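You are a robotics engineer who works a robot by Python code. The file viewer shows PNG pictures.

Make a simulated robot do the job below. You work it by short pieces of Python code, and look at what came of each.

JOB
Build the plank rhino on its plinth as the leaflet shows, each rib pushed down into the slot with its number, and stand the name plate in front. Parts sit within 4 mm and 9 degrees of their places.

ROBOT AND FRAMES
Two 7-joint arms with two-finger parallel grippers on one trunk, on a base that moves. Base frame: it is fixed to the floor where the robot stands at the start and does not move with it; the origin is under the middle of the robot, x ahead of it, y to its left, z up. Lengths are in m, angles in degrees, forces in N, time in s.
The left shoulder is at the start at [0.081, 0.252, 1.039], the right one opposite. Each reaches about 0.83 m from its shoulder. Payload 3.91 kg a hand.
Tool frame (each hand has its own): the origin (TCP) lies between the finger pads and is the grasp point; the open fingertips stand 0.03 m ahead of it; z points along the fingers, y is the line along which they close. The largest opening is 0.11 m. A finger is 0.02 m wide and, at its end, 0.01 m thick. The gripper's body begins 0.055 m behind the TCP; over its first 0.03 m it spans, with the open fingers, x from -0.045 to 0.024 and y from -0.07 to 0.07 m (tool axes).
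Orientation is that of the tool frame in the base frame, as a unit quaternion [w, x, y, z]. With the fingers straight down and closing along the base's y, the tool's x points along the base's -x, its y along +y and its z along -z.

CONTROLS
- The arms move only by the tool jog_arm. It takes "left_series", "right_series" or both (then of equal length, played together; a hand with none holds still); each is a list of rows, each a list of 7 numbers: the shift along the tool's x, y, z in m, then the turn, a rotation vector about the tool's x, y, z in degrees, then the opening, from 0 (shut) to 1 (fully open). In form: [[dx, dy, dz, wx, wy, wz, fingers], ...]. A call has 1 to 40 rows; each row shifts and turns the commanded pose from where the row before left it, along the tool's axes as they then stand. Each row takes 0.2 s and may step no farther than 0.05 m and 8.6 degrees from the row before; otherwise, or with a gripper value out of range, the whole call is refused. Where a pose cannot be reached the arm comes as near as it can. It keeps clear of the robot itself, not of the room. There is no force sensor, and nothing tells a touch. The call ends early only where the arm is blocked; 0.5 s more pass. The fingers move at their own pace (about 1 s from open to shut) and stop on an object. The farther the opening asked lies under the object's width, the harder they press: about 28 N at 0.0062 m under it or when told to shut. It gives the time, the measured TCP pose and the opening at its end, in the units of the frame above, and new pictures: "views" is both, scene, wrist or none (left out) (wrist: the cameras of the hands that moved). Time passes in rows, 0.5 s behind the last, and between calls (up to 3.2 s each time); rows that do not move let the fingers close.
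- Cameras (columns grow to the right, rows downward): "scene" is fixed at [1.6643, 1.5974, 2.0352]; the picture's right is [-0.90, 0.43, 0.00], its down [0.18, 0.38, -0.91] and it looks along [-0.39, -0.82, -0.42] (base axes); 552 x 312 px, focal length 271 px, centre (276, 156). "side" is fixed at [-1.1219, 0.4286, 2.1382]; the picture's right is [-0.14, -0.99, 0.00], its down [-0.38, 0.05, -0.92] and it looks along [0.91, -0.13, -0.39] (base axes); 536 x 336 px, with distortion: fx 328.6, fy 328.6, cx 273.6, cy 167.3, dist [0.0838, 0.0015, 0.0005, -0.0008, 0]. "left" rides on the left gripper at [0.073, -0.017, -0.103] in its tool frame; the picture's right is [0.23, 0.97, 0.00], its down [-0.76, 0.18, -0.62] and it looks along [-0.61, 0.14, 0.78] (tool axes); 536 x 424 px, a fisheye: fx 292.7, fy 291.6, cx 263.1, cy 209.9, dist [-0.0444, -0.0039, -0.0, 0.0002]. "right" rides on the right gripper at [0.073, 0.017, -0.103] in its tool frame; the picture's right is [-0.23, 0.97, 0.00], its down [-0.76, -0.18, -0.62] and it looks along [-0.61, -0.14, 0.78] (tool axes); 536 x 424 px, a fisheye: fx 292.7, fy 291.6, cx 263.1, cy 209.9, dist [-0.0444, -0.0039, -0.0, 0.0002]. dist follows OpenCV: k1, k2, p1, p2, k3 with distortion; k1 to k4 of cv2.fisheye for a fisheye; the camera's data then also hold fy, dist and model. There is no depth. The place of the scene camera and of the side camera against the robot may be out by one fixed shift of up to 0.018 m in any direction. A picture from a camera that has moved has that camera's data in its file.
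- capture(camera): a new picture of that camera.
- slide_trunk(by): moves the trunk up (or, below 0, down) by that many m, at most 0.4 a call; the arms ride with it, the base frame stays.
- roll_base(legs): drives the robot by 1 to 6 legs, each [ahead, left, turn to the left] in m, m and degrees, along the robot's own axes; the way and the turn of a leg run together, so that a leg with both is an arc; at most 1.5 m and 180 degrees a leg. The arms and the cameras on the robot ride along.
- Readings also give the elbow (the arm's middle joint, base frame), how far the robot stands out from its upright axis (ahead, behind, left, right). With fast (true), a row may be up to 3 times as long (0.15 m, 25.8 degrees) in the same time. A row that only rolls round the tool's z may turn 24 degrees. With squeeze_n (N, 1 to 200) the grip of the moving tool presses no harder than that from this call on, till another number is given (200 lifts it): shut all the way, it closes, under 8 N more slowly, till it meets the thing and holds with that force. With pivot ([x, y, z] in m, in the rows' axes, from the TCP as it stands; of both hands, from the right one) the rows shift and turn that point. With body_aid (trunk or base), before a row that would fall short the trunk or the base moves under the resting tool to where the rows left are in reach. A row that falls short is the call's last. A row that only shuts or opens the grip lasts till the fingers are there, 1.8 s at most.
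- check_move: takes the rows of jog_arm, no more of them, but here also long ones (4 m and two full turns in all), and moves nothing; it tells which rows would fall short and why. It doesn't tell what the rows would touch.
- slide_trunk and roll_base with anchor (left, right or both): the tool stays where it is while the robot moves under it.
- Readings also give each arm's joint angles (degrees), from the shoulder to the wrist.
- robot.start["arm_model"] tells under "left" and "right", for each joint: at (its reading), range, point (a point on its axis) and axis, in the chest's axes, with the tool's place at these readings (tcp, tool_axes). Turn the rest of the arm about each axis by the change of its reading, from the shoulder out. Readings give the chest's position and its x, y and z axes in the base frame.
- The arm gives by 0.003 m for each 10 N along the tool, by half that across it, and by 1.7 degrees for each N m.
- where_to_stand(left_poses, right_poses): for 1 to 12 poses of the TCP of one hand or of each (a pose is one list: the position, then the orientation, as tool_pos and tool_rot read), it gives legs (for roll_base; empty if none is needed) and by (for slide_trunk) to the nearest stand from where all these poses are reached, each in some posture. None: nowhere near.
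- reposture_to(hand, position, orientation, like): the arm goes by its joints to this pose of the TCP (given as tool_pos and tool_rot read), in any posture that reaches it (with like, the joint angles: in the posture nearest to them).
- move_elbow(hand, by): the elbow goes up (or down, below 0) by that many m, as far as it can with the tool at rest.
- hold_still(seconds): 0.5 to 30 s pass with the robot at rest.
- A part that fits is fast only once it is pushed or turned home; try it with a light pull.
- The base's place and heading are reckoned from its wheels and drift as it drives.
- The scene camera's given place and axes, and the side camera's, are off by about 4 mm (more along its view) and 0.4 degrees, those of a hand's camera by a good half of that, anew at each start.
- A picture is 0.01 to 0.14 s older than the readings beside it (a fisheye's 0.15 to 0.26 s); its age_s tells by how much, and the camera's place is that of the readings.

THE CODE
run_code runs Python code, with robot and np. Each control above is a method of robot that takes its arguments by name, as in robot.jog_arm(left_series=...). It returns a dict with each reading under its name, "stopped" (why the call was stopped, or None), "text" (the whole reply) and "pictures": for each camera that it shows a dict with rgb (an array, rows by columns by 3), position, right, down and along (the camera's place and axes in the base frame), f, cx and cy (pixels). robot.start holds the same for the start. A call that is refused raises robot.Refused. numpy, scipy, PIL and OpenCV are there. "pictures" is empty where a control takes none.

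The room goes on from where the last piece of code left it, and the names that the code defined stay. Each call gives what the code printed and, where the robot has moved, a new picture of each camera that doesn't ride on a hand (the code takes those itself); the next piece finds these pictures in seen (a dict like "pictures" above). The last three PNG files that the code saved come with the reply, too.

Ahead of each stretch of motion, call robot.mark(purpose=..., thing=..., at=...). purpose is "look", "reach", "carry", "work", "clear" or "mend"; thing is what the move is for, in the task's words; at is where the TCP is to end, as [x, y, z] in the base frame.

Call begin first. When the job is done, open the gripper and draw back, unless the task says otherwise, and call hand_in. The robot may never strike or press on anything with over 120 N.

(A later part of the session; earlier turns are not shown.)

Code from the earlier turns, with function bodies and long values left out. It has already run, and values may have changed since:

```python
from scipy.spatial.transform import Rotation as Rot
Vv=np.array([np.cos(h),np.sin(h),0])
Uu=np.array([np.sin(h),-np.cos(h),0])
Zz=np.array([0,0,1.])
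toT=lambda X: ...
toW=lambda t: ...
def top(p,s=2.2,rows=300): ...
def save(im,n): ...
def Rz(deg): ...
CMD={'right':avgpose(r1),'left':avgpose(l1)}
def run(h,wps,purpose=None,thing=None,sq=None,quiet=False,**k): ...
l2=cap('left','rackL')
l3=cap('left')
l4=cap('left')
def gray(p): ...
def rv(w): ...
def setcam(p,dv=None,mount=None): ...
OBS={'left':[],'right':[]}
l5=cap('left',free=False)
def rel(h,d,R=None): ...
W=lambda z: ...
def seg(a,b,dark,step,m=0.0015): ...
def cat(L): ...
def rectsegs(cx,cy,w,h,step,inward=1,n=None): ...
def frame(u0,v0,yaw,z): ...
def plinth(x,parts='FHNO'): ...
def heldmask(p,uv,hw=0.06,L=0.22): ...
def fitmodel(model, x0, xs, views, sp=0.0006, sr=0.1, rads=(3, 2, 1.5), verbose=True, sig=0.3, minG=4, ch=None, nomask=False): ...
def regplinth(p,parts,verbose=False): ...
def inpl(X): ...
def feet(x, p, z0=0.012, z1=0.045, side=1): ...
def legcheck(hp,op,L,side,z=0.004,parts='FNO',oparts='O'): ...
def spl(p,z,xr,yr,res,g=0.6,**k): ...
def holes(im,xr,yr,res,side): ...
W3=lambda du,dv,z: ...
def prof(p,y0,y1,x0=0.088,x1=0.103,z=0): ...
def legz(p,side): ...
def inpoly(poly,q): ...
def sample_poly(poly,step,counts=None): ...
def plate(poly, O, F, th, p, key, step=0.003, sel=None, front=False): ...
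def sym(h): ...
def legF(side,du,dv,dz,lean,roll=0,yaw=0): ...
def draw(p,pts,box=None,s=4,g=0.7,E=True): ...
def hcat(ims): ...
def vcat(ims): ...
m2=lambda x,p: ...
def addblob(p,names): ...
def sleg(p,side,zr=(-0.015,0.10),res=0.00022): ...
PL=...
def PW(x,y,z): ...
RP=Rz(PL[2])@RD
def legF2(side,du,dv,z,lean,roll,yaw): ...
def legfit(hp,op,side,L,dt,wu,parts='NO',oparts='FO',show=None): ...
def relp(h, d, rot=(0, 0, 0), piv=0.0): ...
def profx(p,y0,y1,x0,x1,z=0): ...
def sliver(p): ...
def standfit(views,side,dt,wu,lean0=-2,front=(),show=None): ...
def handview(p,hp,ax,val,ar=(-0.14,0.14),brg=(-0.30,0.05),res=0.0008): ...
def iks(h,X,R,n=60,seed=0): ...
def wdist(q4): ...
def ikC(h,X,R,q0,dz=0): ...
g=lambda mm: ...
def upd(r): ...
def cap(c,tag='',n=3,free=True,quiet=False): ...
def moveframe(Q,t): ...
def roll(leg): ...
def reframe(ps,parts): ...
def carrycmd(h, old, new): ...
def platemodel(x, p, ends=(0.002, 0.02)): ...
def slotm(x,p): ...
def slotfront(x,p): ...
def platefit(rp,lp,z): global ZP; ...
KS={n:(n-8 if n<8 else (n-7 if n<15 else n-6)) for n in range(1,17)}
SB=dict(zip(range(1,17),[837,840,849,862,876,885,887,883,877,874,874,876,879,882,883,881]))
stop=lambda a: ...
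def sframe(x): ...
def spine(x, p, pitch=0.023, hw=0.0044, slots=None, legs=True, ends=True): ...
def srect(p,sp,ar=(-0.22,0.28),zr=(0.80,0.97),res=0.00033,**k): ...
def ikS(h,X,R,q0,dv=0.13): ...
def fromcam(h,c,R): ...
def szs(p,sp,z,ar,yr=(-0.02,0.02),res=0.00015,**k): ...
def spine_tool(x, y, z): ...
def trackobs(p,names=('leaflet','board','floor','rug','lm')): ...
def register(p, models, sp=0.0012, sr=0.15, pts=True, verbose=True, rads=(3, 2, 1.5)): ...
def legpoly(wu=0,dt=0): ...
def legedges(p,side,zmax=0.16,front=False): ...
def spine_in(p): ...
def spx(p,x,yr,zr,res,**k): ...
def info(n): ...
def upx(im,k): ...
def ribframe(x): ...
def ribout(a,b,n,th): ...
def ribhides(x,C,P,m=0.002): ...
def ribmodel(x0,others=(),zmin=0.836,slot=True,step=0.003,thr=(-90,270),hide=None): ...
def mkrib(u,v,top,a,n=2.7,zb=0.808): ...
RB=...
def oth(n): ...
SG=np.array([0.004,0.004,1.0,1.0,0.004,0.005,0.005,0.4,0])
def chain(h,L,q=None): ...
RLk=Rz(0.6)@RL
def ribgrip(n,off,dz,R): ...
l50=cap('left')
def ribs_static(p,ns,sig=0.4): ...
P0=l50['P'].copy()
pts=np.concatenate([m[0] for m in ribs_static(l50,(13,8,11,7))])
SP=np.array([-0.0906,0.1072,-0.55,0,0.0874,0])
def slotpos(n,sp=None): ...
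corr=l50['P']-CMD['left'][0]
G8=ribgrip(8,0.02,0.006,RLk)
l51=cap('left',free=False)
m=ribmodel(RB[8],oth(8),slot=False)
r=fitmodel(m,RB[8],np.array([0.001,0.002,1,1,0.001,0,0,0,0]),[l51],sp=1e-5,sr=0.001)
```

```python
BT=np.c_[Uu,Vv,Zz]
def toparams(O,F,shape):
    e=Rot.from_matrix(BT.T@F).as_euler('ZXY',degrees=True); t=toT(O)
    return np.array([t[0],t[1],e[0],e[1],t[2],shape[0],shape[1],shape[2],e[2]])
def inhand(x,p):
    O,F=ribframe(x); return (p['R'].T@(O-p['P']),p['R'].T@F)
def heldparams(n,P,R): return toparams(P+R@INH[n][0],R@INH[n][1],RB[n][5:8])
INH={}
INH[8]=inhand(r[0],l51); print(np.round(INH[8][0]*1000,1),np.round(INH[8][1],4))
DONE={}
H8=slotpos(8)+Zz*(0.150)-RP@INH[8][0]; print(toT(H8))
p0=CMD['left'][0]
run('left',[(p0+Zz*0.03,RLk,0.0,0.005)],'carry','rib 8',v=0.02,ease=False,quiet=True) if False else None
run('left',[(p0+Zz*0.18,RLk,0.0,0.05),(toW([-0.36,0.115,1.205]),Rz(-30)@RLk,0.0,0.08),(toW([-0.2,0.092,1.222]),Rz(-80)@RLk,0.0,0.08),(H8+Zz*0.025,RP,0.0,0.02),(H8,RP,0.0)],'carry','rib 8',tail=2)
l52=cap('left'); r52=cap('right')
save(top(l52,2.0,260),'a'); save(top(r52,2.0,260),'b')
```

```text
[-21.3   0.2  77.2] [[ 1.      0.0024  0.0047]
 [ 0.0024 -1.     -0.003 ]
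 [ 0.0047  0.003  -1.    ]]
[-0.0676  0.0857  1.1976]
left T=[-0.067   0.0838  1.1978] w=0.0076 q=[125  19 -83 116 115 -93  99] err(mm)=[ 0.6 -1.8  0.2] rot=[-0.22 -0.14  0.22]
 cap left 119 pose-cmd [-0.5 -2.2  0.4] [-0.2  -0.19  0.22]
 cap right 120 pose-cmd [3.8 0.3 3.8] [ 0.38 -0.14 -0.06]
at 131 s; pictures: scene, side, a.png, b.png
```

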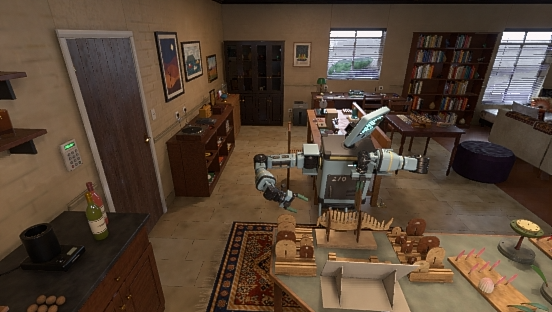

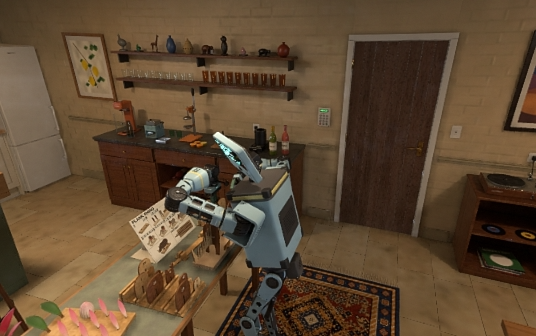

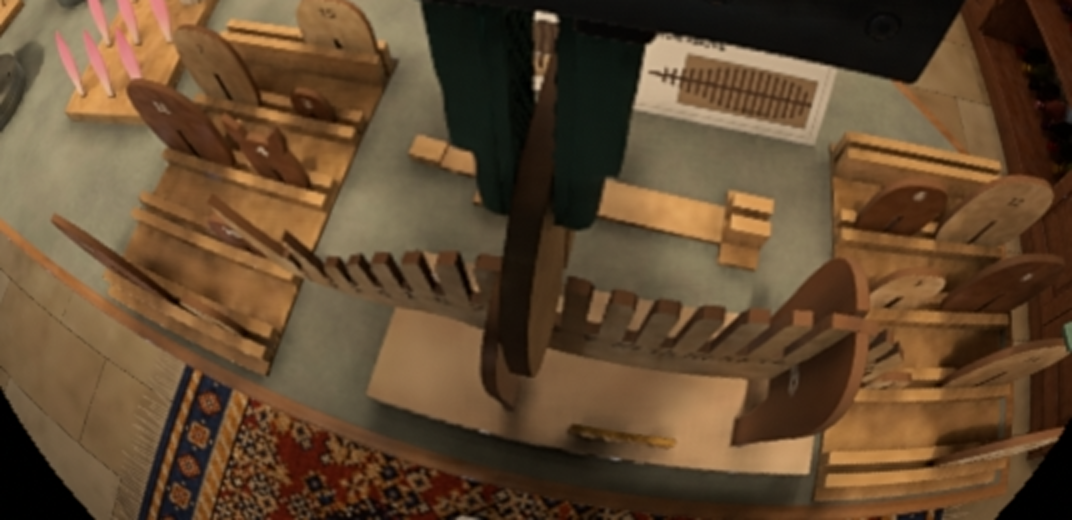

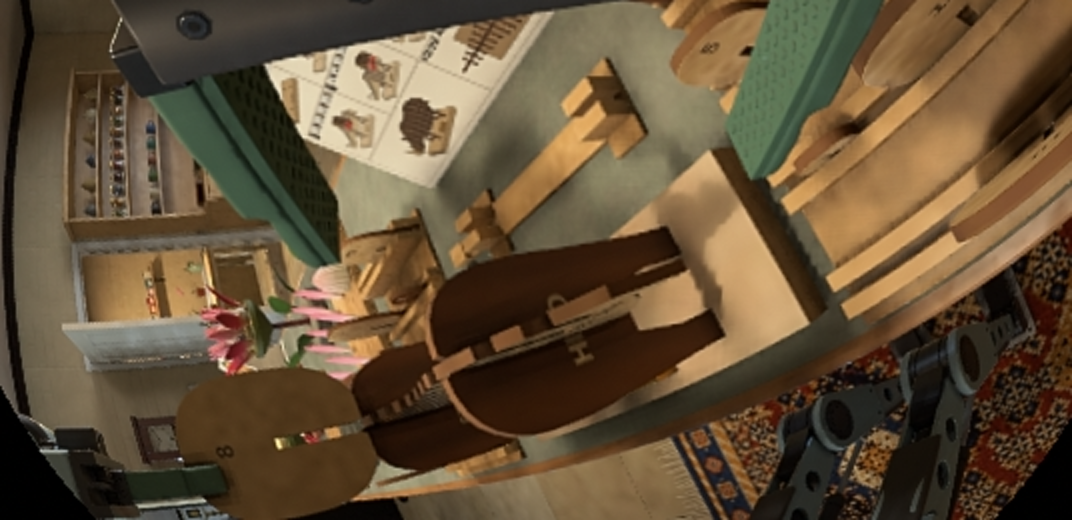

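```python
l52['held']=(-0.082,0.04,0.0,0.16)
register(l52,[plinth(PL,'O')+(0.3,False),legedges(l52,1,0.19)+(0.6,False),legedges(l52,-1,0.19)+(0.6,False)])
register(r52,[plinth(PL,'O')+(0.3,False),legedges(r52,1,0.19)+(0.6,False)])
print(toT(l52['P']),toT(CMD['left'][0]))
rs=fitmodel(lambda x,p:spine(x,p),SP,np.array([0.002,0.001,0.3,0.3,0.001,0.1]),[l52,r52],sp=1e-5,sr=1e-3)
print(np.round(rs[0],4),np.round(rs[1],4))
x0=heldparams(8,l52['P'],l52['R'])
m=ribmodel(x0,zmin=0)
hl=l52.pop('held')
rr_=fitmodel(m,x0,np.array([0.0007,0.002,0.3,0.3,0.002,0,0,0,0.5]),[l52,r52],sp=1e-5,sr=1e-3)
print(np.round(x0,4));print(np.round(rr_[0],4),np.round(rr_[1],4))
save(draw(l52,spine(rs[0],l52)[0],s=3.5),'a')
save(hcat([draw(r52,np.r_[m(rr_[0],r52)[0],spine(rs[0],r52)[0]],s=4),draw(l52,m(rr_[0],l52)[0],s=3)]),'b')
```

```text
reg 119 left [78, 110, 56] med 0.25 pts 2 0.39 [-1.25  0.83 -0.19 -0.24  0.   -0.33] sd [0.33 0.35 0.33]
  reg 120 right [87, 155] med 0.16 pts 8 0.64 [-1.07  0.11  0.26 -0.13 -0.22  0.13] sd [0.27 0.27 0.45]
[-0.0697  0.0836  1.1978] [-0.0676  0.0857  1.1976]
  view 119 left 276 / 408 med 0.17 [ 0.  0. -0.  0. -0. -0.]
  view 120 right 178 / 408 med 0.74 [-0. -0.  0. -0.  0.  0.]
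[-0.0904  0.1087 -0.3958 -0.1223  0.0873  0.0992] [0.     0.     0.0185 0.0798 0.0004 0.0677]
  view 119 left 83 / 208 med 0.14 [ 0.  0.  0.  0. -0.  0.]
  view 120 right 119 / 164 med 0.14 [-0. -0. -0. -0. -0.  0.]
[ -0.068    0.1045 -90.5225   0.0202   1.1207   0.0577   0.0739   2.7635   0.0646]
[ -0.0669   0.104  -91.3128   0.3529   1.1203   0.0577   0.0739   2.7635   0.0036] [0.0001 0.0001 0.1296 0.0393 0.0001 0.     0.     0.     0.1589]
at 131 s; pictures: a.png, b.png
```

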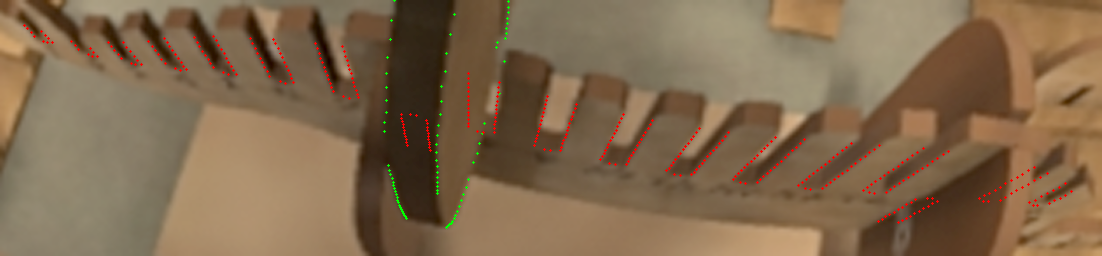

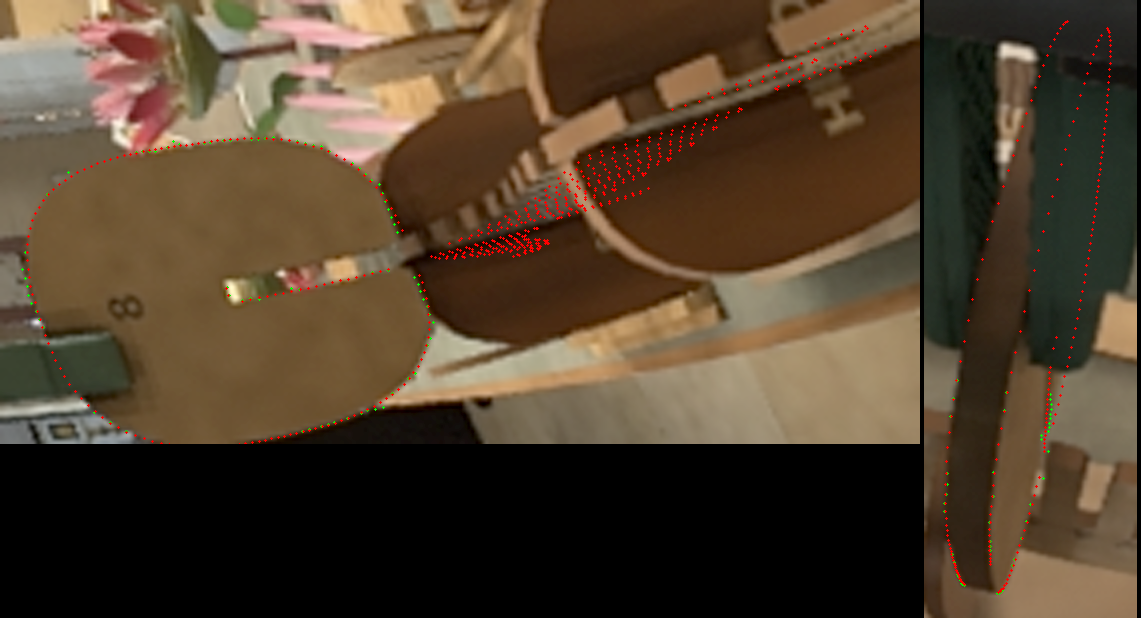

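```python
LEGX={-1:np.array([0,0,0,0,0,0.053,0.075,2.8,0]),1:None}
def leghide(C,P,m=0.0015):
    hid=np.zeros(len(P),bool)
    for side in (-1,1):
        top_=0.2125 if side<0 else 0.205
        O=PW(side*0.09206,0,top_-0.075); F=Rz(PL[2]-90)@BT
        x=toparams(O,F,(0.054,0.075,2.8))
        hid|=ribhides(x,C,P,m)
        O=PW(side*0.09206,0,0.08); x=toparams(O,F,(0.05,0.09,4)); hid|=ribhides(x,C,P,m)
    return hid
TEETH=[k for k in range(-7,10)]
def spinemodel(x0,hiders=(),krange=(-7,10),sides=True):
    cache={}
    L=[];T=[];N=[]
    for k in range(krange[0],krange[1]):
        a0=23*k+(4.4+2 if k not in (0,8) else 0); a1=23*(k+1)-(4.4+2 if k+1 not in (0,8) else 0)
        for a in np.linspace(a0+2,a1-2,4):
            sl=(stop(a+1)-stop(a-1))/2; t=np.array([1,0,sl]); t/=np.linalg.norm(t)
            for y in (-4,4): L.append([a,y,stop(a)-880]); T.append(t); N.append([0,0,1])
        for a,kk in ((a0,k),(a1,k+1)):
            if kk in (0,8): continue
            for y in (-2,0,2): L.append([a,y,stop(a)-880]); T.append([0,1,0]); N.append([0,0,1])
    L=np.array(L)/1000;T=np.array(T,float)
    def m(x,p):
        O,F=sframe(x); P=O+L@F.T; Tw=T@F.T
        if sides:
            s=spine(x,p,legs=False); P=np.r_[P,s[0]]; Tw=np.r_[Tw,s[1]]
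        if id(p) not in cache:
            C=p['position']; keep=~leghide(C,P)
            for h in hiders: keep&=~ribhides(h,C,P)
            c=(C-O)@F; q=(P-O)@F; d=c-q; d/=np.linalg.norm(d,axis=1,keepdims=True)
            nT=len(L); isside=np.arange(len(P))>=nT
            keep&=~(isside&(np.abs(d[:,1])<0.2))
            keep&=~(isside&((q[:,0]<0.023*krange[0]-0.006)|(q[:,0]>0.023*krange[1]+0.006)))
            cross=np.r_[T[:,1]>0.5,np.zeros(len(P)-nT,bool)]
            keep&=~(cross&(d[:,2]<0.6))
            cache[id(p)]=keep
        k=cache[id(p)]
        return P[k],Tw[k],None
    return m
sm=spinemodel(SP,[rr_[0]],krange=(-4,10))
rs=fitmodel(sm,SP,np.array([0.002,0.001,0.3,0.3,0.001,0.1]),[l52,r52],sp=1e-5,sr=1e-3)
print(np.round(rs[0],4),np.round(rs[1],4))
save(vcat([draw(l52,sm(rs[0],l52)[0],s=3.5),draw(r52,sm(rs[0],r52)[0],s=7)]),'a')
save(hcat([spx(r52,-0.0646,(-0.03,0.03),(0.18,0.30),0.00015),spl(l52,0.203,(-0.10,-0.01),(-0.03,0.03),0.00015)]),'b')
```

```text
view 119 left 392 / 464 med 0.21 [ 0.  0.  0.  0. -0. -0.]
  view 120 right 59 / 66 med 0.30 [-0. -0. -0. -0. -0.  0.]
[-0.0902  0.1087 -0.2457  0.1512  0.0873 -0.0178] [0.     0.0001 0.0226 0.079  0.0002 0.0538]
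at 131 s; pictures: a.png, b.png
```

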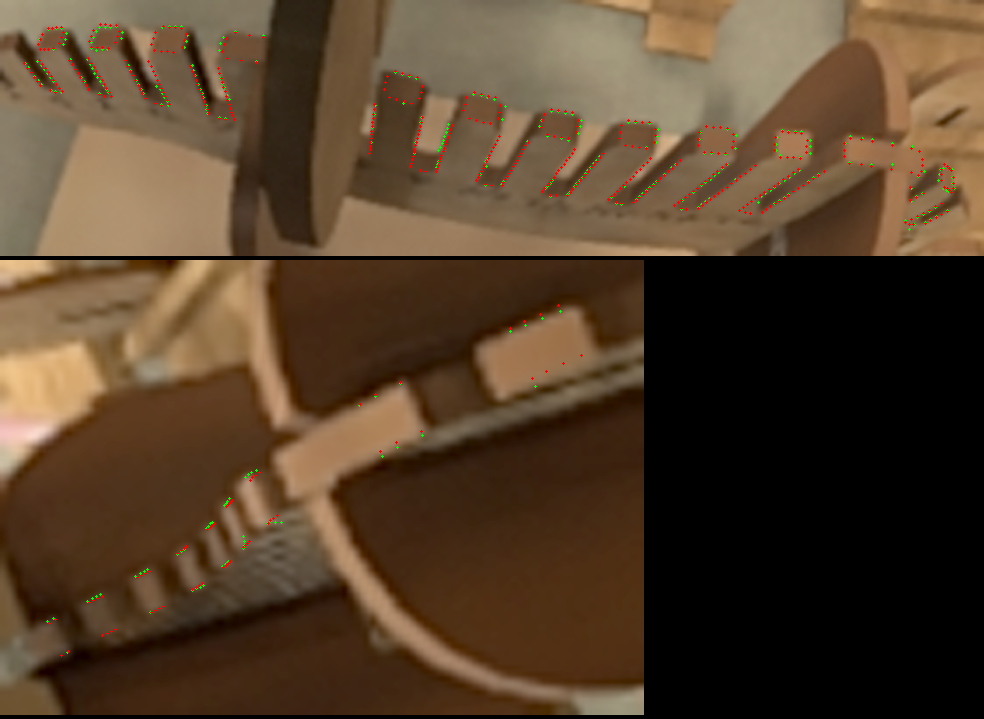

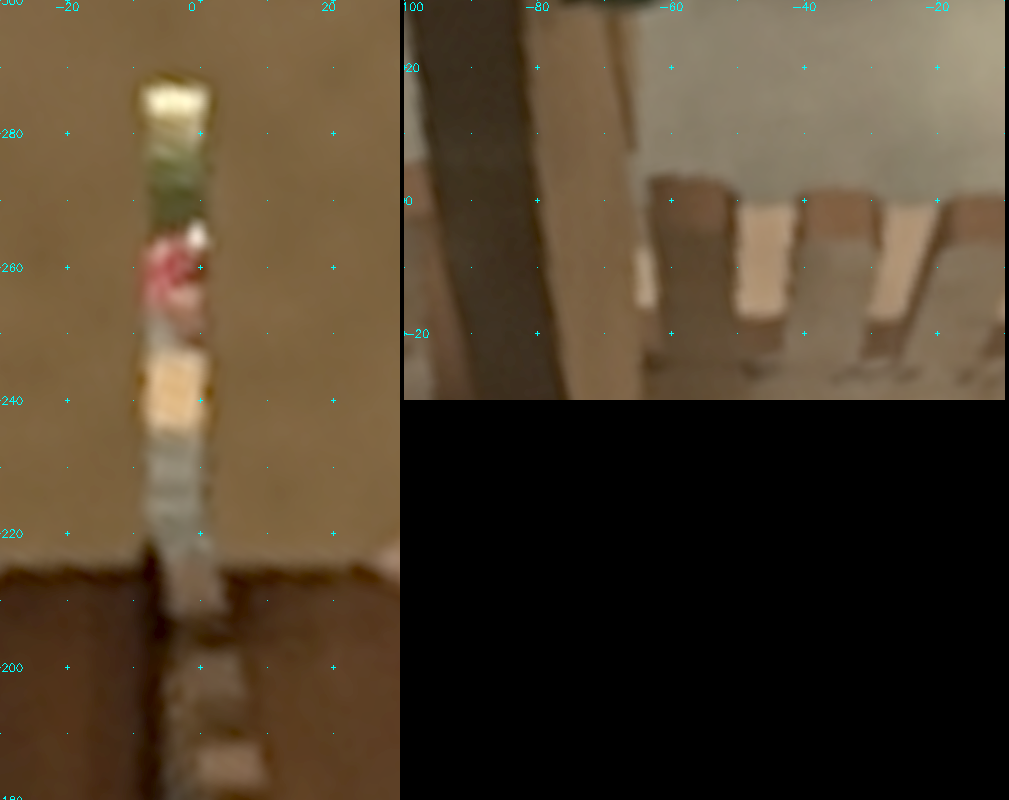

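```python
def ribtarget(n,sp,flip=False):
    O,F=sframe(sp)
    Ft=np.c_[-F[:,1],F[:,0],F[:,2]]
    if flip: Ft=np.c_[F[:,1],-F[:,0],F[:,2]]
    return slotpos(n,sp),Ft
def ribrel(n,x,sp):
    O,F=ribframe(x); Os,Fs=sframe(sp); Ot,Ft=ribtarget(n,sp,F[:,0]@Fs[:,1]>0)
    d=(O-Ot)@Fs*1000; e=np.degrees(Rot.from_matrix(F@Ft.T).as_rotvec())@Fs
    return d,e
def aligned(h,n,x,sp,dz,kr=(1,1,0.5)):
    O,F=ribframe(x); Os,Fs=sframe(sp); Ot,Ft=ribtarget(n,sp,F[:,0]@Fs[:,1]>0)
    e=Rot.from_matrix(Ft@F.T).as_rotvec()@Fs*np.array(kr); D=rv(Fs@e)
    P,R=CMD[h]
    return Ot+Fs[:,2]*dz+D@(P-O),D@R
SP=rs[0].copy(); xr=rr_[0].copy()
print(ribrel(8,xr,SP))
A1,RA=aligned('left',8,xr,SP,0.146); A2,_=aligned('left',8,xr,SP,0.084)
print(toT(A1),toT(CMD['left'][0]))
run('left',[(A1,RA,0.0,0.002),(A2,RA,0.0)],'carry','rib 8',v=0.012,tail=1)
l53=cap('left'); r53=cap('right')
def measure(n,h,ph,po,x0=None,hid=(),sp0=None,kr=(-7,10),show=True):
    global SP
    sp0=SP if sp0 is None else sp0
    xh=heldparams(n,ph['P'],ph['R'])
    a=RB[n][5]; ph['held']=(INH[n][0][0]-a-0.002,INH[n][0][0]+a+0.002,0.0,INH[n][0][2]+RB[n][6])
    register(ph,[plinth(PL,'O')+(0.3,False),legedges(ph,1,0.19)+(0.6,False),legedges(ph,-1,0.19)+(0.6,False)])
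    ph.pop('held')
    if po is not None: register(po,[plinth(PL,'O')+(0.3,False),legedges(po,1 if po['cam']=='right' else -1,0.19)+(0.6,False)])
    xh=heldparams(n,ph['P'],ph['R']) if x0 is None else x0
    V=[ph]+([po] if po is not None else [])
    hid=list(DONE.values())
    m=ribmodel(xh,hid,zmin=0,hide=lambda p,P:leghide(p['position'],P))
    r=fitmodel(m,xh,np.array([0.0007,0.002,0.3,0.3,0.002,0,0,0,0.5]),V,sp=1e-5,sr=1e-3)
    sm=spinemodel(sp0,hid+[r[0]],krange=kr)
    s=fitmodel(sm,sp0,np.array([0.002,0.001,0.3,0.3,0.001,0.1]),V,sp=1e-5,sr=1e-3)
    print('rib',np.round(r[0],4),'\nspine',np.round(s[0],4)); d,e=ribrel(n,r[0],s[0]); print('REL mm',d.round(2),'deg',e.round(2))
    if show:
        save(vcat([draw(p,np.r_[m(r[0],p)[0],sm(s[0],p)[0]],s=3) for p in V]),'a')
    return r[0],s[0]
INH[8]=inhand(xr,l52)
xr,sp=measure(8,'left',l53,r53,kr=(-4,10))
save(hcat([spx(r53,-0.0632,(-0.03,0.03),(0.16,0.26),0.00015),spl(l53,0.203,(-0.10,-0.01),(-0.03,0.03),0.00015)]),'b')
```

```text
(array([  0.341 ,  -4.1334, 150.0671]), array([-0.151 , -0.3366, -1.0666]))
[-0.0673  0.0896  1.1934] [-0.0676  0.0857  1.1976]
left T=[-0.0678  0.0891  1.1316] w=0.0076 q=[121  19 -89 120 107 -88 101] err(mm)=[-0.4 -0.6  0.2] rot=[ 0.03 -0.04  0.2 ]
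 cap left 121 pose-cmd [-0.9 -0.2  0.6] [ 0.06 -0.05  0.14]
 cap right 122 pose-cmd [3.8 0.4 3.6] [ 0.37 -0.14 -0.06]
  reg 121 left [75, 112, 56] med 0.25 pts 1 0.86 [ 0.11 -0.01  2.97 -0.14  0.14 -0.24] sd [0.26 0.27 0.28]
  reg 122 right [88, 155] med 0.15 pts 8 0.60 [-0.62 -0.42  0.28 -0.07 -0.17  0.11] sd [0.28 0.28 0.46]
  view 121 left 78 / 208 med 0.24 [ 0.  0.  0.  0. -0. -0.]
  view 122 right 147 / 164 med 0.24 [-0. -0. -0. -0. -0.  0.]
  view 121 left 371 / 449 med 0.24 [ 0.  0.  0.  0. -0.  0.]
  view 122 right 48 / 64 med 0.45 [-0. -0. -0. -0.  0.  0.]
rib [ -0.0679   0.1111 -90.7957  -0.2338   1.0565   0.0577   0.0739   2.7635  -0.5731] 
spine [-0.0911  0.1085 -0.3596  0.0644  0.0841 -0.1393]
REL mm [ 0.46  2.86 89.41] deg [-0.64  0.38 -0.43]
at 133 s; pictures: scene, side, a.png, b.png
```

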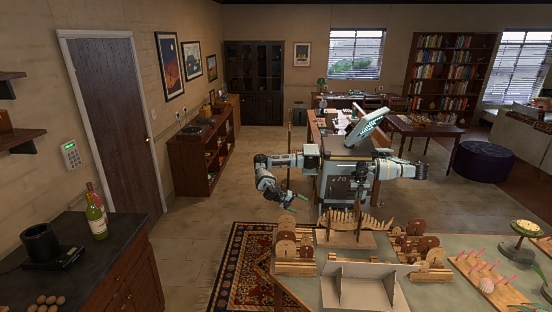

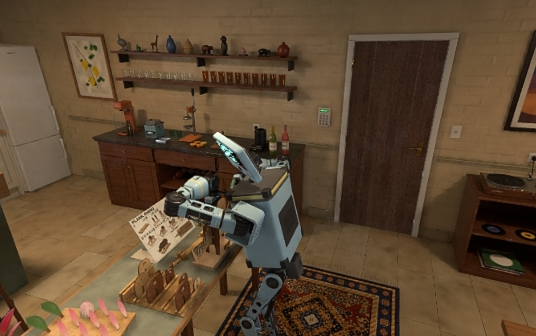

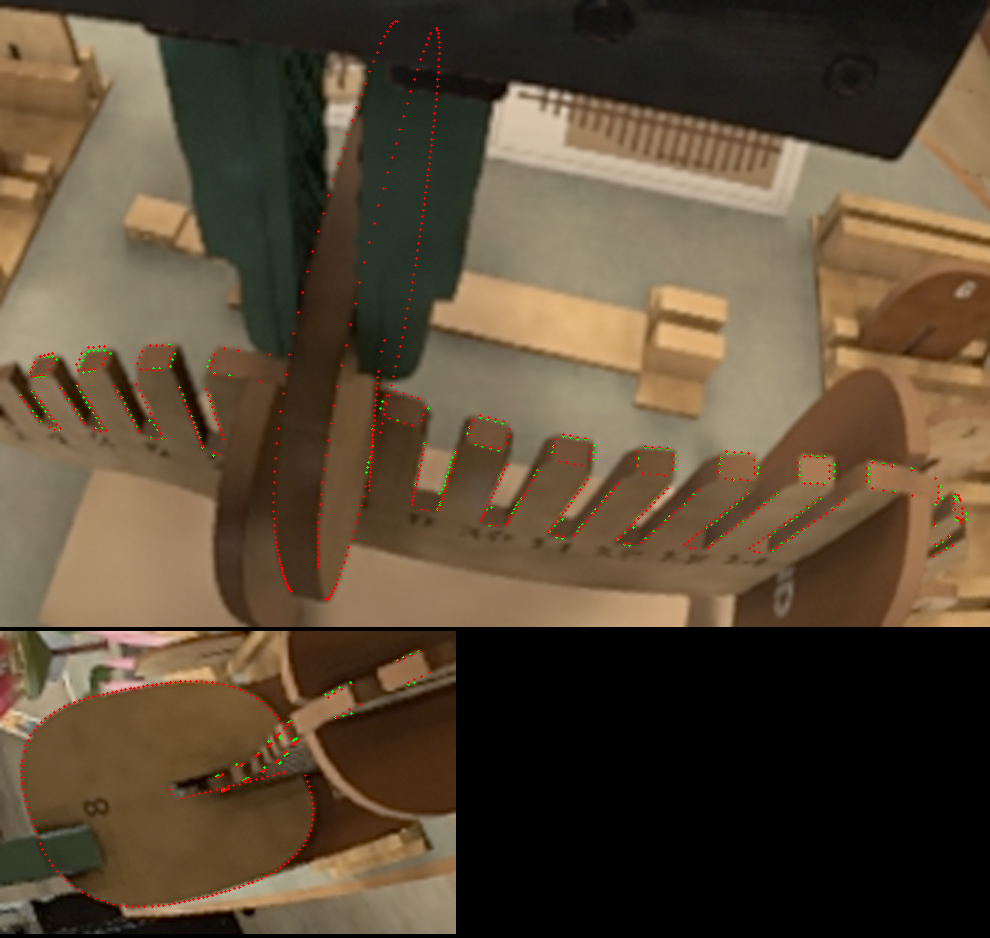

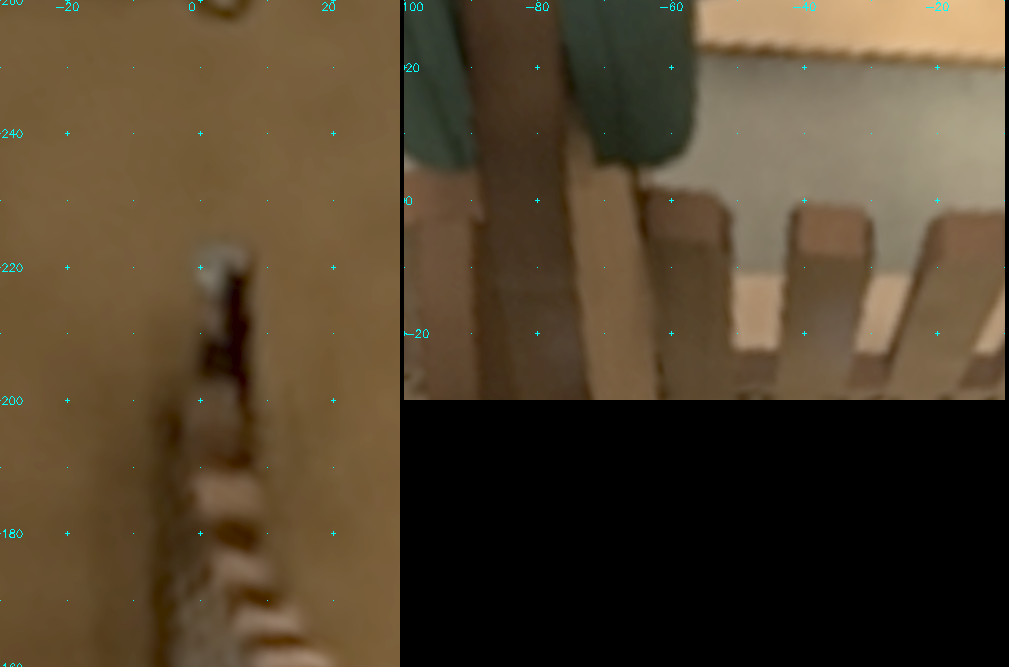

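```python
def resetview(p):
    p['dv']=np.zeros(6); setcam(p)
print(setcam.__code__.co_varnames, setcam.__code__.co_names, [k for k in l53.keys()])
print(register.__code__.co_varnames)
```

```text
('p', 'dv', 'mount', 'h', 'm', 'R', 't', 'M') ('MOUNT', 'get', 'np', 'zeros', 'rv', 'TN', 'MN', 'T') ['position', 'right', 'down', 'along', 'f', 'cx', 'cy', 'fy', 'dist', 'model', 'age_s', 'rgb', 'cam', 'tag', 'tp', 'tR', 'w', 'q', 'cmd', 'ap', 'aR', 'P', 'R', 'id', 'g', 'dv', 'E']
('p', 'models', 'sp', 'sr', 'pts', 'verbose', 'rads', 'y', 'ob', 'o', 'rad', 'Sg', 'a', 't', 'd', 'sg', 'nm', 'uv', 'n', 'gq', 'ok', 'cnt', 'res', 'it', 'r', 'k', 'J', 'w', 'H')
at 133 s; pictures: none, as the robot has not moved
```

```python
def resetview(p):
    p['dv']=np.zeros(6); setcam(p,p['dv'])
def heldbox(n):
    a=RB[n][5]; return (INH[n][0][0]-a-0.002,INH[n][0][0]+a+0.002,0.0,INH[n][0][2]+RB[n][6])
def donemodels(p,extra=(),sig=0.6):
    L=[]
    for k,x in DONE.items():
        o=[y for j,y in DONE.items() if j!=k]+list(extra)
        mm=ribmodel(x,o,zmin=0,slot=False,thr=(-10,190),hide=lambda p,P:leghide(p['position'],P)|(np.abs((P-PW(0,0,0))@frame(PL[:4])[1][:,1])<0.009))(x,p)
        if len(mm[0])>3: L.append(mm+(sig,False))
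    return L
def measure(n,ph,po,kr=(-4,10),show=True,upd_inh=True,verbose=True):
    hid=list(DONE.values())
    resetview(ph); xh=heldparams(n,ph['P'],ph['R'])
    # 1 in-hand: thickness direction from the hand camera
    m=ribmodel(xh,(),zmin=0,slot=False,hide=lambda p,P:leghide(p['position'],P))
    r=fitmodel(m,xh,np.array([0.0007,0.0003,0.2,0.3,0.0003,0,0,0,0]),[ph],sp=1e-5,sr=1e-3,verbose=False)
    ih=inhand(r[0],ph)
    ph['held']=heldbox(n)
    sm=spinemodel(SP,hid+[xh],krange=kr)
    register(ph,[sm(SP,ph)+(0.4,False),plinth(PL,'O')+(1.0,False)],pts=False,sp=0.002,sr=0.15,rads=(3,2,1.5),verbose=verbose)
    ph.pop('held')
    x1=toparams(ph['P']+ph['R']@ih[0],ph['R']@ih[1],RB[n][5:8])
    d1,e1=ribrel(n,x1,SP); print('in hand',np.round(ih[0]*1000,1),np.round(np.degrees(Rot.from_matrix(ih[1]@np.diag([1,-1,-1])).as_rotvec()),2)); print('hand cam REL',d1.round(2),e1.round(2))
    ims=[draw(ph,np.r_[m(x1,ph)[0],sm(SP,ph)[0]],s=2.5)] if show else []
    x2=x1
    if po is not None:
        resetview(po); sm=spinemodel(SP,hid+[x1],krange=(-7,10))
        register(po,[sm(SP,po)+(0.3,False),plinth(PL,'O')+(0.8,False),legedges(po,1 if po['cam']=='right' else -1,0.19)+(1.2,False)]+donemodels(po,[x1]),pts=False,verbose=verbose)
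        m2=ribmodel(x1,hid,zmin=0,hide=lambda p,P:leghide(p['position'],P))
        r2=fitmodel(m2,x1,np.array([0,0.003,0,0,0.003,0,0,0,0.6]),[po],sp=1e-5,sr=1e-3,verbose=verbose); x2=r2[0]
        d2,e2=ribrel(n,x2,SP); print('observer REL',d2.round(2),e2.round(2))
        if show: ims.append(draw(po,np.r_[m2(x2,po)[0],sm(SP,po)[0]],s=4))
    if show: save(vcat(ims),'a')
    return x1,x2
INH[8]=inhand(r[0],l51)
measure(8,l52,r52,show=False); x1,x2=measure(8,l53,r53)
for p in (l52,l53): print(toT(p['P']),np.round((p['P']-p['cmd'][0])@BT*1000,1))
```

```text
reg 119 left [364, 78] med 0.23 pts 0  [ 0.42  0.68  0.3  -0.18  0.13 -0.06] sd [0.26 0.25 0.19]
in hand [-20.6  -0.1  77.4] [ 0.1  -0.27  0.02]
hand cam REL [ -0.42  -3.9  150.42] [-0.31 -0.25 -0.22]
  reg 120 right [65, 87, 146] med 0.19 pts 0  [ 0.29  1.16 -0.27 -0.34  0.07  0.15] sd [0.42 0.39 0.56]
  view 120 right 118 / 164 med 0.15 [-0.  0.  0. -0. -0.  0.]
observer REL [ -0.42  -3.91 150.02] [-0.26 -0.25 -0.22]
  reg 121 left [357, 75] med 0.27 pts 0  [ 1.72 -0.14  3.21 -0.05  0.29  0.08] sd [0.16 0.17 0.14]
in hand [-20.6  -0.2  77.3] [ 0.14 -0.27  0.09]
hand cam REL [ 0.04  2.54 87.67] [0.14 0.39 0.3 ]
  reg 122 right [53, 88, 145] med 0.21 pts 0  [ 0.64  0.66 -0.17 -0.34  0.11  0.09] sd [0.43 0.42 0.59]
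  view 122 right 140 / 164 med 0.17 [-0.  0.  0.  0.  0. -0.]
observer REL [ 0.04  2.97 86.3 ] [0.04 0.39 0.3 ]
[-0.0681  0.0843  1.1982] [-0.5 -1.4  0.7]
[-0.0666  0.0903  1.1353] [0.7 0.5 3.8]
at 133 s; pictures: a.png
```

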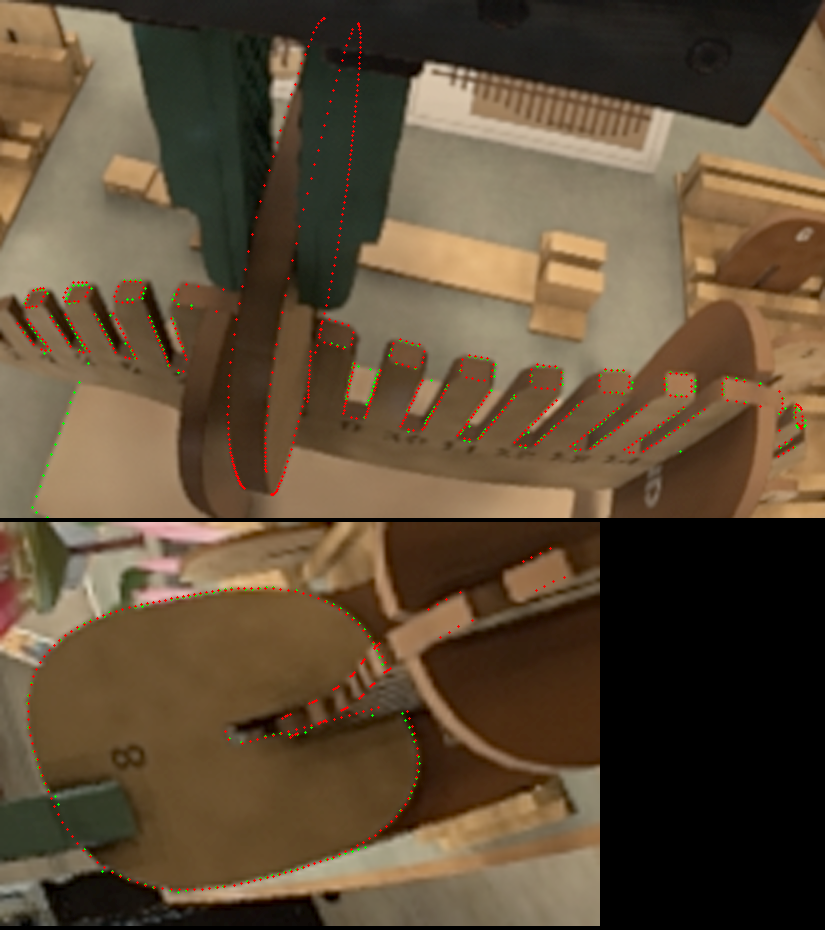

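```python
xr=x1.copy(); xr[1]=(x1[1]+x2[1])/2; xr[4]=slotpos(8)[2]+0.0845
A1,RA=aligned('left',8,xr,SP,0.080,kr=(0.5,0.5,0.5)); A2,_=aligned('left',8,xr,SP,0.052,kr=(0.5,0.5,0.5))
print(toT(A1),toT(CMD['left'][0]))
run('left',[(A1,RA,0.0,0.002),(A2,RA,0.0)],'carry','rib 8',v=0.006,tail=1)
l54=cap('left'); r54=cap('right')
x1,x2=measure(8,l54,r54)
```

```text
[-0.0677  0.0871  1.127 ] [-0.0673  0.0898  1.1314]
left T=[-0.0666  0.0855  1.0982] w=0.0076 q=[118  18 -92 122 102 -85 103] err(mm)=[ 1.1 -1.7 -0.8] rot=[0.19 0.1  0.25]
 cap left 123 pose-cmd [ 0.2 -1.1 -0.2] [0.19 0.06 0.27]
 cap right 124 pose-cmd [3.8 0.3 3.6] [ 0.37 -0.14 -0.06]
  reg 123 left [344, 81] med 0.27 pts 0  [0.98 0.48 1.54 0.02 0.24 0.09] sd [0.11 0.13 0.1 ]
in hand [-20.5  -0.3  77.3] [ 0.12 -0.27  0.13]
hand cam REL [-0.04 -0.7  52.75] [0.29 0.32 0.25]
  reg 124 right [58, 87, 148] med 0.19 pts 0  [ 0.61  1.08 -0.21 -0.36  0.09  0.12] sd [0.43 0.41 0.58]
  view 124 right 120 / 135 med 0.13 [ 0. -0.  0. -0.  0. -0.]
observer REL [-0.04 -0.79 51.94] [0.58 0.32 0.25]
at 135 s; pictures: scene, side, a.png
```

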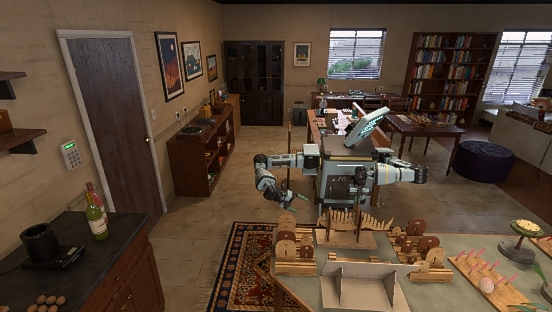

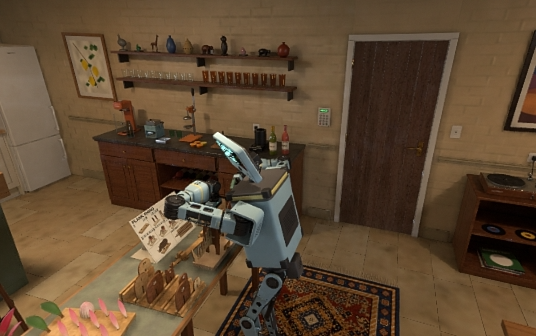

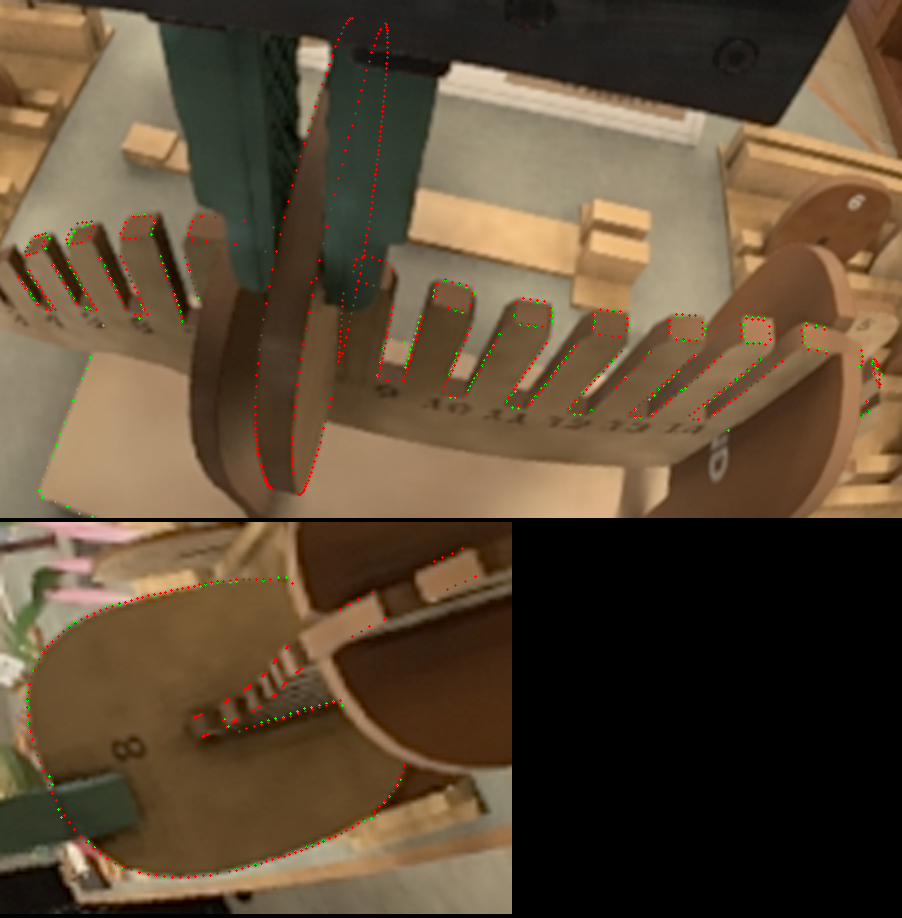

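```python
A3,R3=relp('left',(0,0.5,-52.3-5.0),(-0.2,-0.15,0))[:2]
run('left',[(A3,R3,0.0)],'work','rib 8',v=0.008,tail=1)
l55=cap('left',free=False); r55=cap('right')
x1,x2=measure(8,l55,r55)
```

```text
left T=[-0.0676  0.0866  1.0456] w=0.0076 q=[113  18 -98 123  94 -81 104] err(mm)=[ 0.  -1.1  3.9] rot=[0.43 0.09 0.09]
 cap left 125 pose-cmd [-0.8 -0.3  4.5] [0.36 0.1  0.12]
 cap right 126 pose-cmd [ 3.5 -1.1  2.3] [ 0.41 -0.21 -0.04]
  reg 125 left [286, 53] med 0.27 pts 0  [ 1.09 -0.54 -0.08  0.1   0.27  0.11] sd [0.07 0.07 0.08]
in hand [-20.6  -0.3  77.4] [ 0.09 -0.27  0.13]
hand cam REL [-0.34 -0.25 -1.48] [0.32 0.3  0.11]
  reg 126 right [54, 88, 148] med 0.21 pts 0  [ 2.07  0.83  2.72 -0.32  0.2   0.03] sd [0.46 0.43 0.62]
  view 126 right 73 / 89 med 0.15 [ 0. -0.  0. -0. -0. -0.]
observer REL [-0.34 -1.55 -2.04] [0.52 0.3  0.11]
at 137 s; pictures: scene, side, a.png
```

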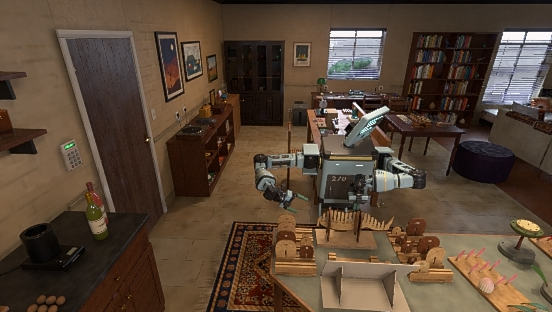

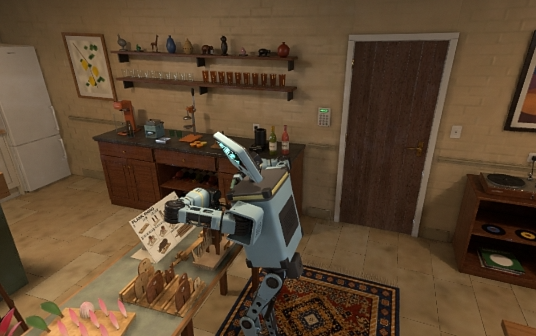

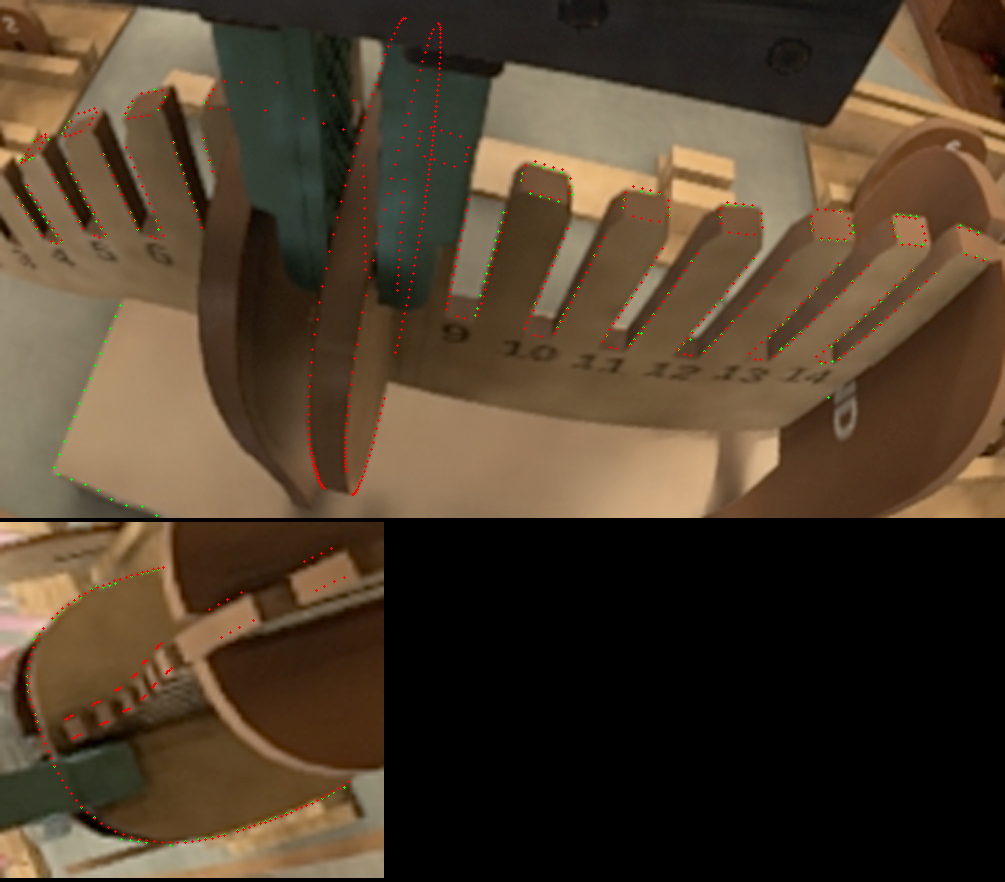

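```python
A4,R4=relp('left',(0,0,-3.0))[:2]
run('left',[(A4,R4,0.0)],'work','rib 8',v=0.003,tail=1)
l56=cap('left',free=False)
A5,R5=relp('left',(0,0,7.3+3.0))[:2]
run('left',[(A5,R5,0.0)],'work','rib 8',v=0.004,tail=2)
l57=cap('left',free=False); r57=cap('right')
measure(8,l56,None,show=False); x1,x2=measure(8,l57,r57)
```

```text
left T=[-0.0677  0.0864  1.0455] w=0.0076 q=[113  18 -98 123  94 -81 104] err(mm)=[ 0.  -1.2  6.8] rot=[ 0.37 -0.01  0.09]
 cap left 127 pose-cmd [-0.7 -0.8  6.4] [ 0.41 -0.01  0.12]
left T=[-0.0677  0.0862  1.0482] w=0.0076 q=[113  18 -98 122  95 -82 103] err(mm)=[ 0.  -1.5 -0.8] rot=[0.02 0.07 0.25]
 cap left 128 pose-cmd [-1.4 -0.9 -0.8] [-0.06  0.1   0.2 ]
 cap right 129 pose-cmd [2.7 0.3 3. ] [ 0.45 -0.16 -0.04]
  reg 127 left [299, 51] med 0.29 pts 0  [ 1.04 -0.21  0.88  0.17  0.16  0.09] sd [0.07 0.07 0.09]
in hand [-20.7  -0.2  77.4] [-0.05 -0.27  0.13]
hand cam REL [-0.24 -0.21 -1.56] [0.48 0.26 0.1 ]
  reg 128 left [287, 54] med 0.29 pts 0  [2.2  0.09 0.19 0.08 0.28 0.  ] sd [0.07 0.08 0.09]
in hand [-20.7  -0.2  77.3] [-0.03 -0.27  0.17]
hand cam REL [-0.32 -0.29  0.67] [-0.13  0.42  0.06]
  reg 129 right [53, 88, 149] med 0.21 pts 0  [ 1.93  0.52  1.25 -0.41  0.18  0.06] sd [0.45 0.43 0.62]
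  view 129 right 72 / 89 med 0.17 [ 0. -0. -0. -0. -0. -0.]
observer REL [-0.32 -1.17  0.93] [0.38 0.43 0.06]
at 139 s; pictures: scene, side, a.png
```

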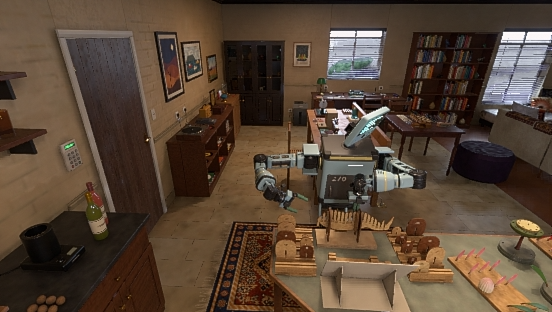

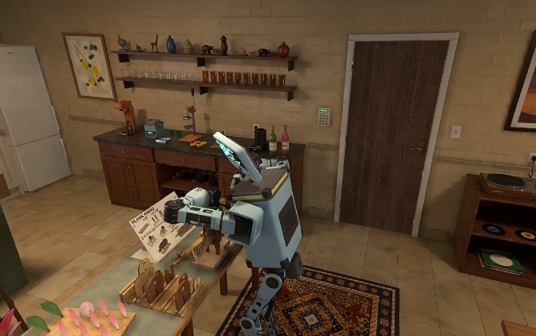

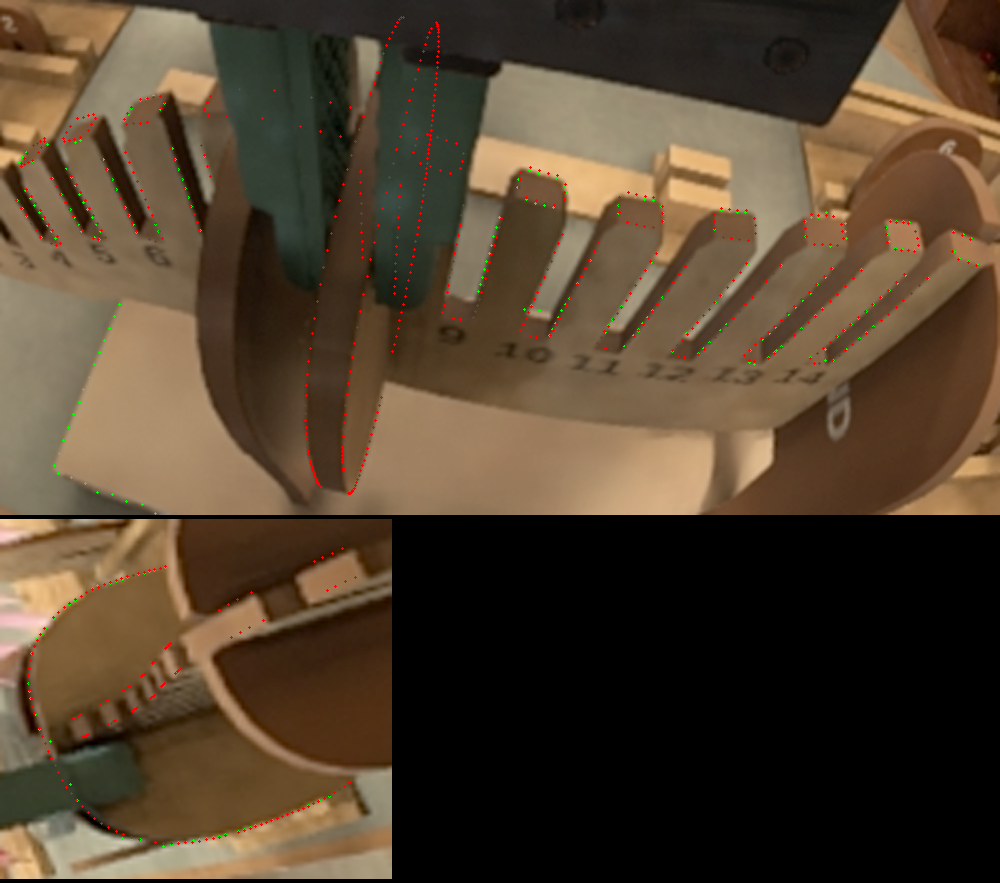

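```python
A6,R6=relp('left',(0,0.3,-3.0-4.0))[:2]
run('left',[(A6,R6,0.0)],'work','rib 8',v=0.004)
def release(h,n,ease=3.5,w=12.0):
    A,R=relp(h,(0,0,ease))[:2]
    run(h,[(A,R,0.0)],'clear','rib %d'%n,grip=g(w))
release('left',8)
l58=cap('left',free=False); r58=cap('right')
save(top(l58,2.0,260),'a'); save(top(r58,2.0,260),'b')
```

```text
left T=[-0.0695  0.0862  1.0459] w=0.0076 q=[112  18 -98 123  94 -81 104] err(mm)=[-1.8 -1.8  3.9] rot=[0.18 0.11 0.09]
left T=[-0.0694  0.0864  1.0457] w=0.0123 q=[112  18 -98 123  94 -81 103] err(mm)=[-1.7 -1.6  0.2] rot=[0.02 0.07 0.25]
 cap left 130 pose-cmd [-2.  -0.9  0.6] [-0.02  0.06  0.18]
 cap right 131 pose-cmd [2.8 0.3 2.6] [ 0.45 -0.16 -0.04]
at 141 s; pictures: scene, side, a.png, b.png
```

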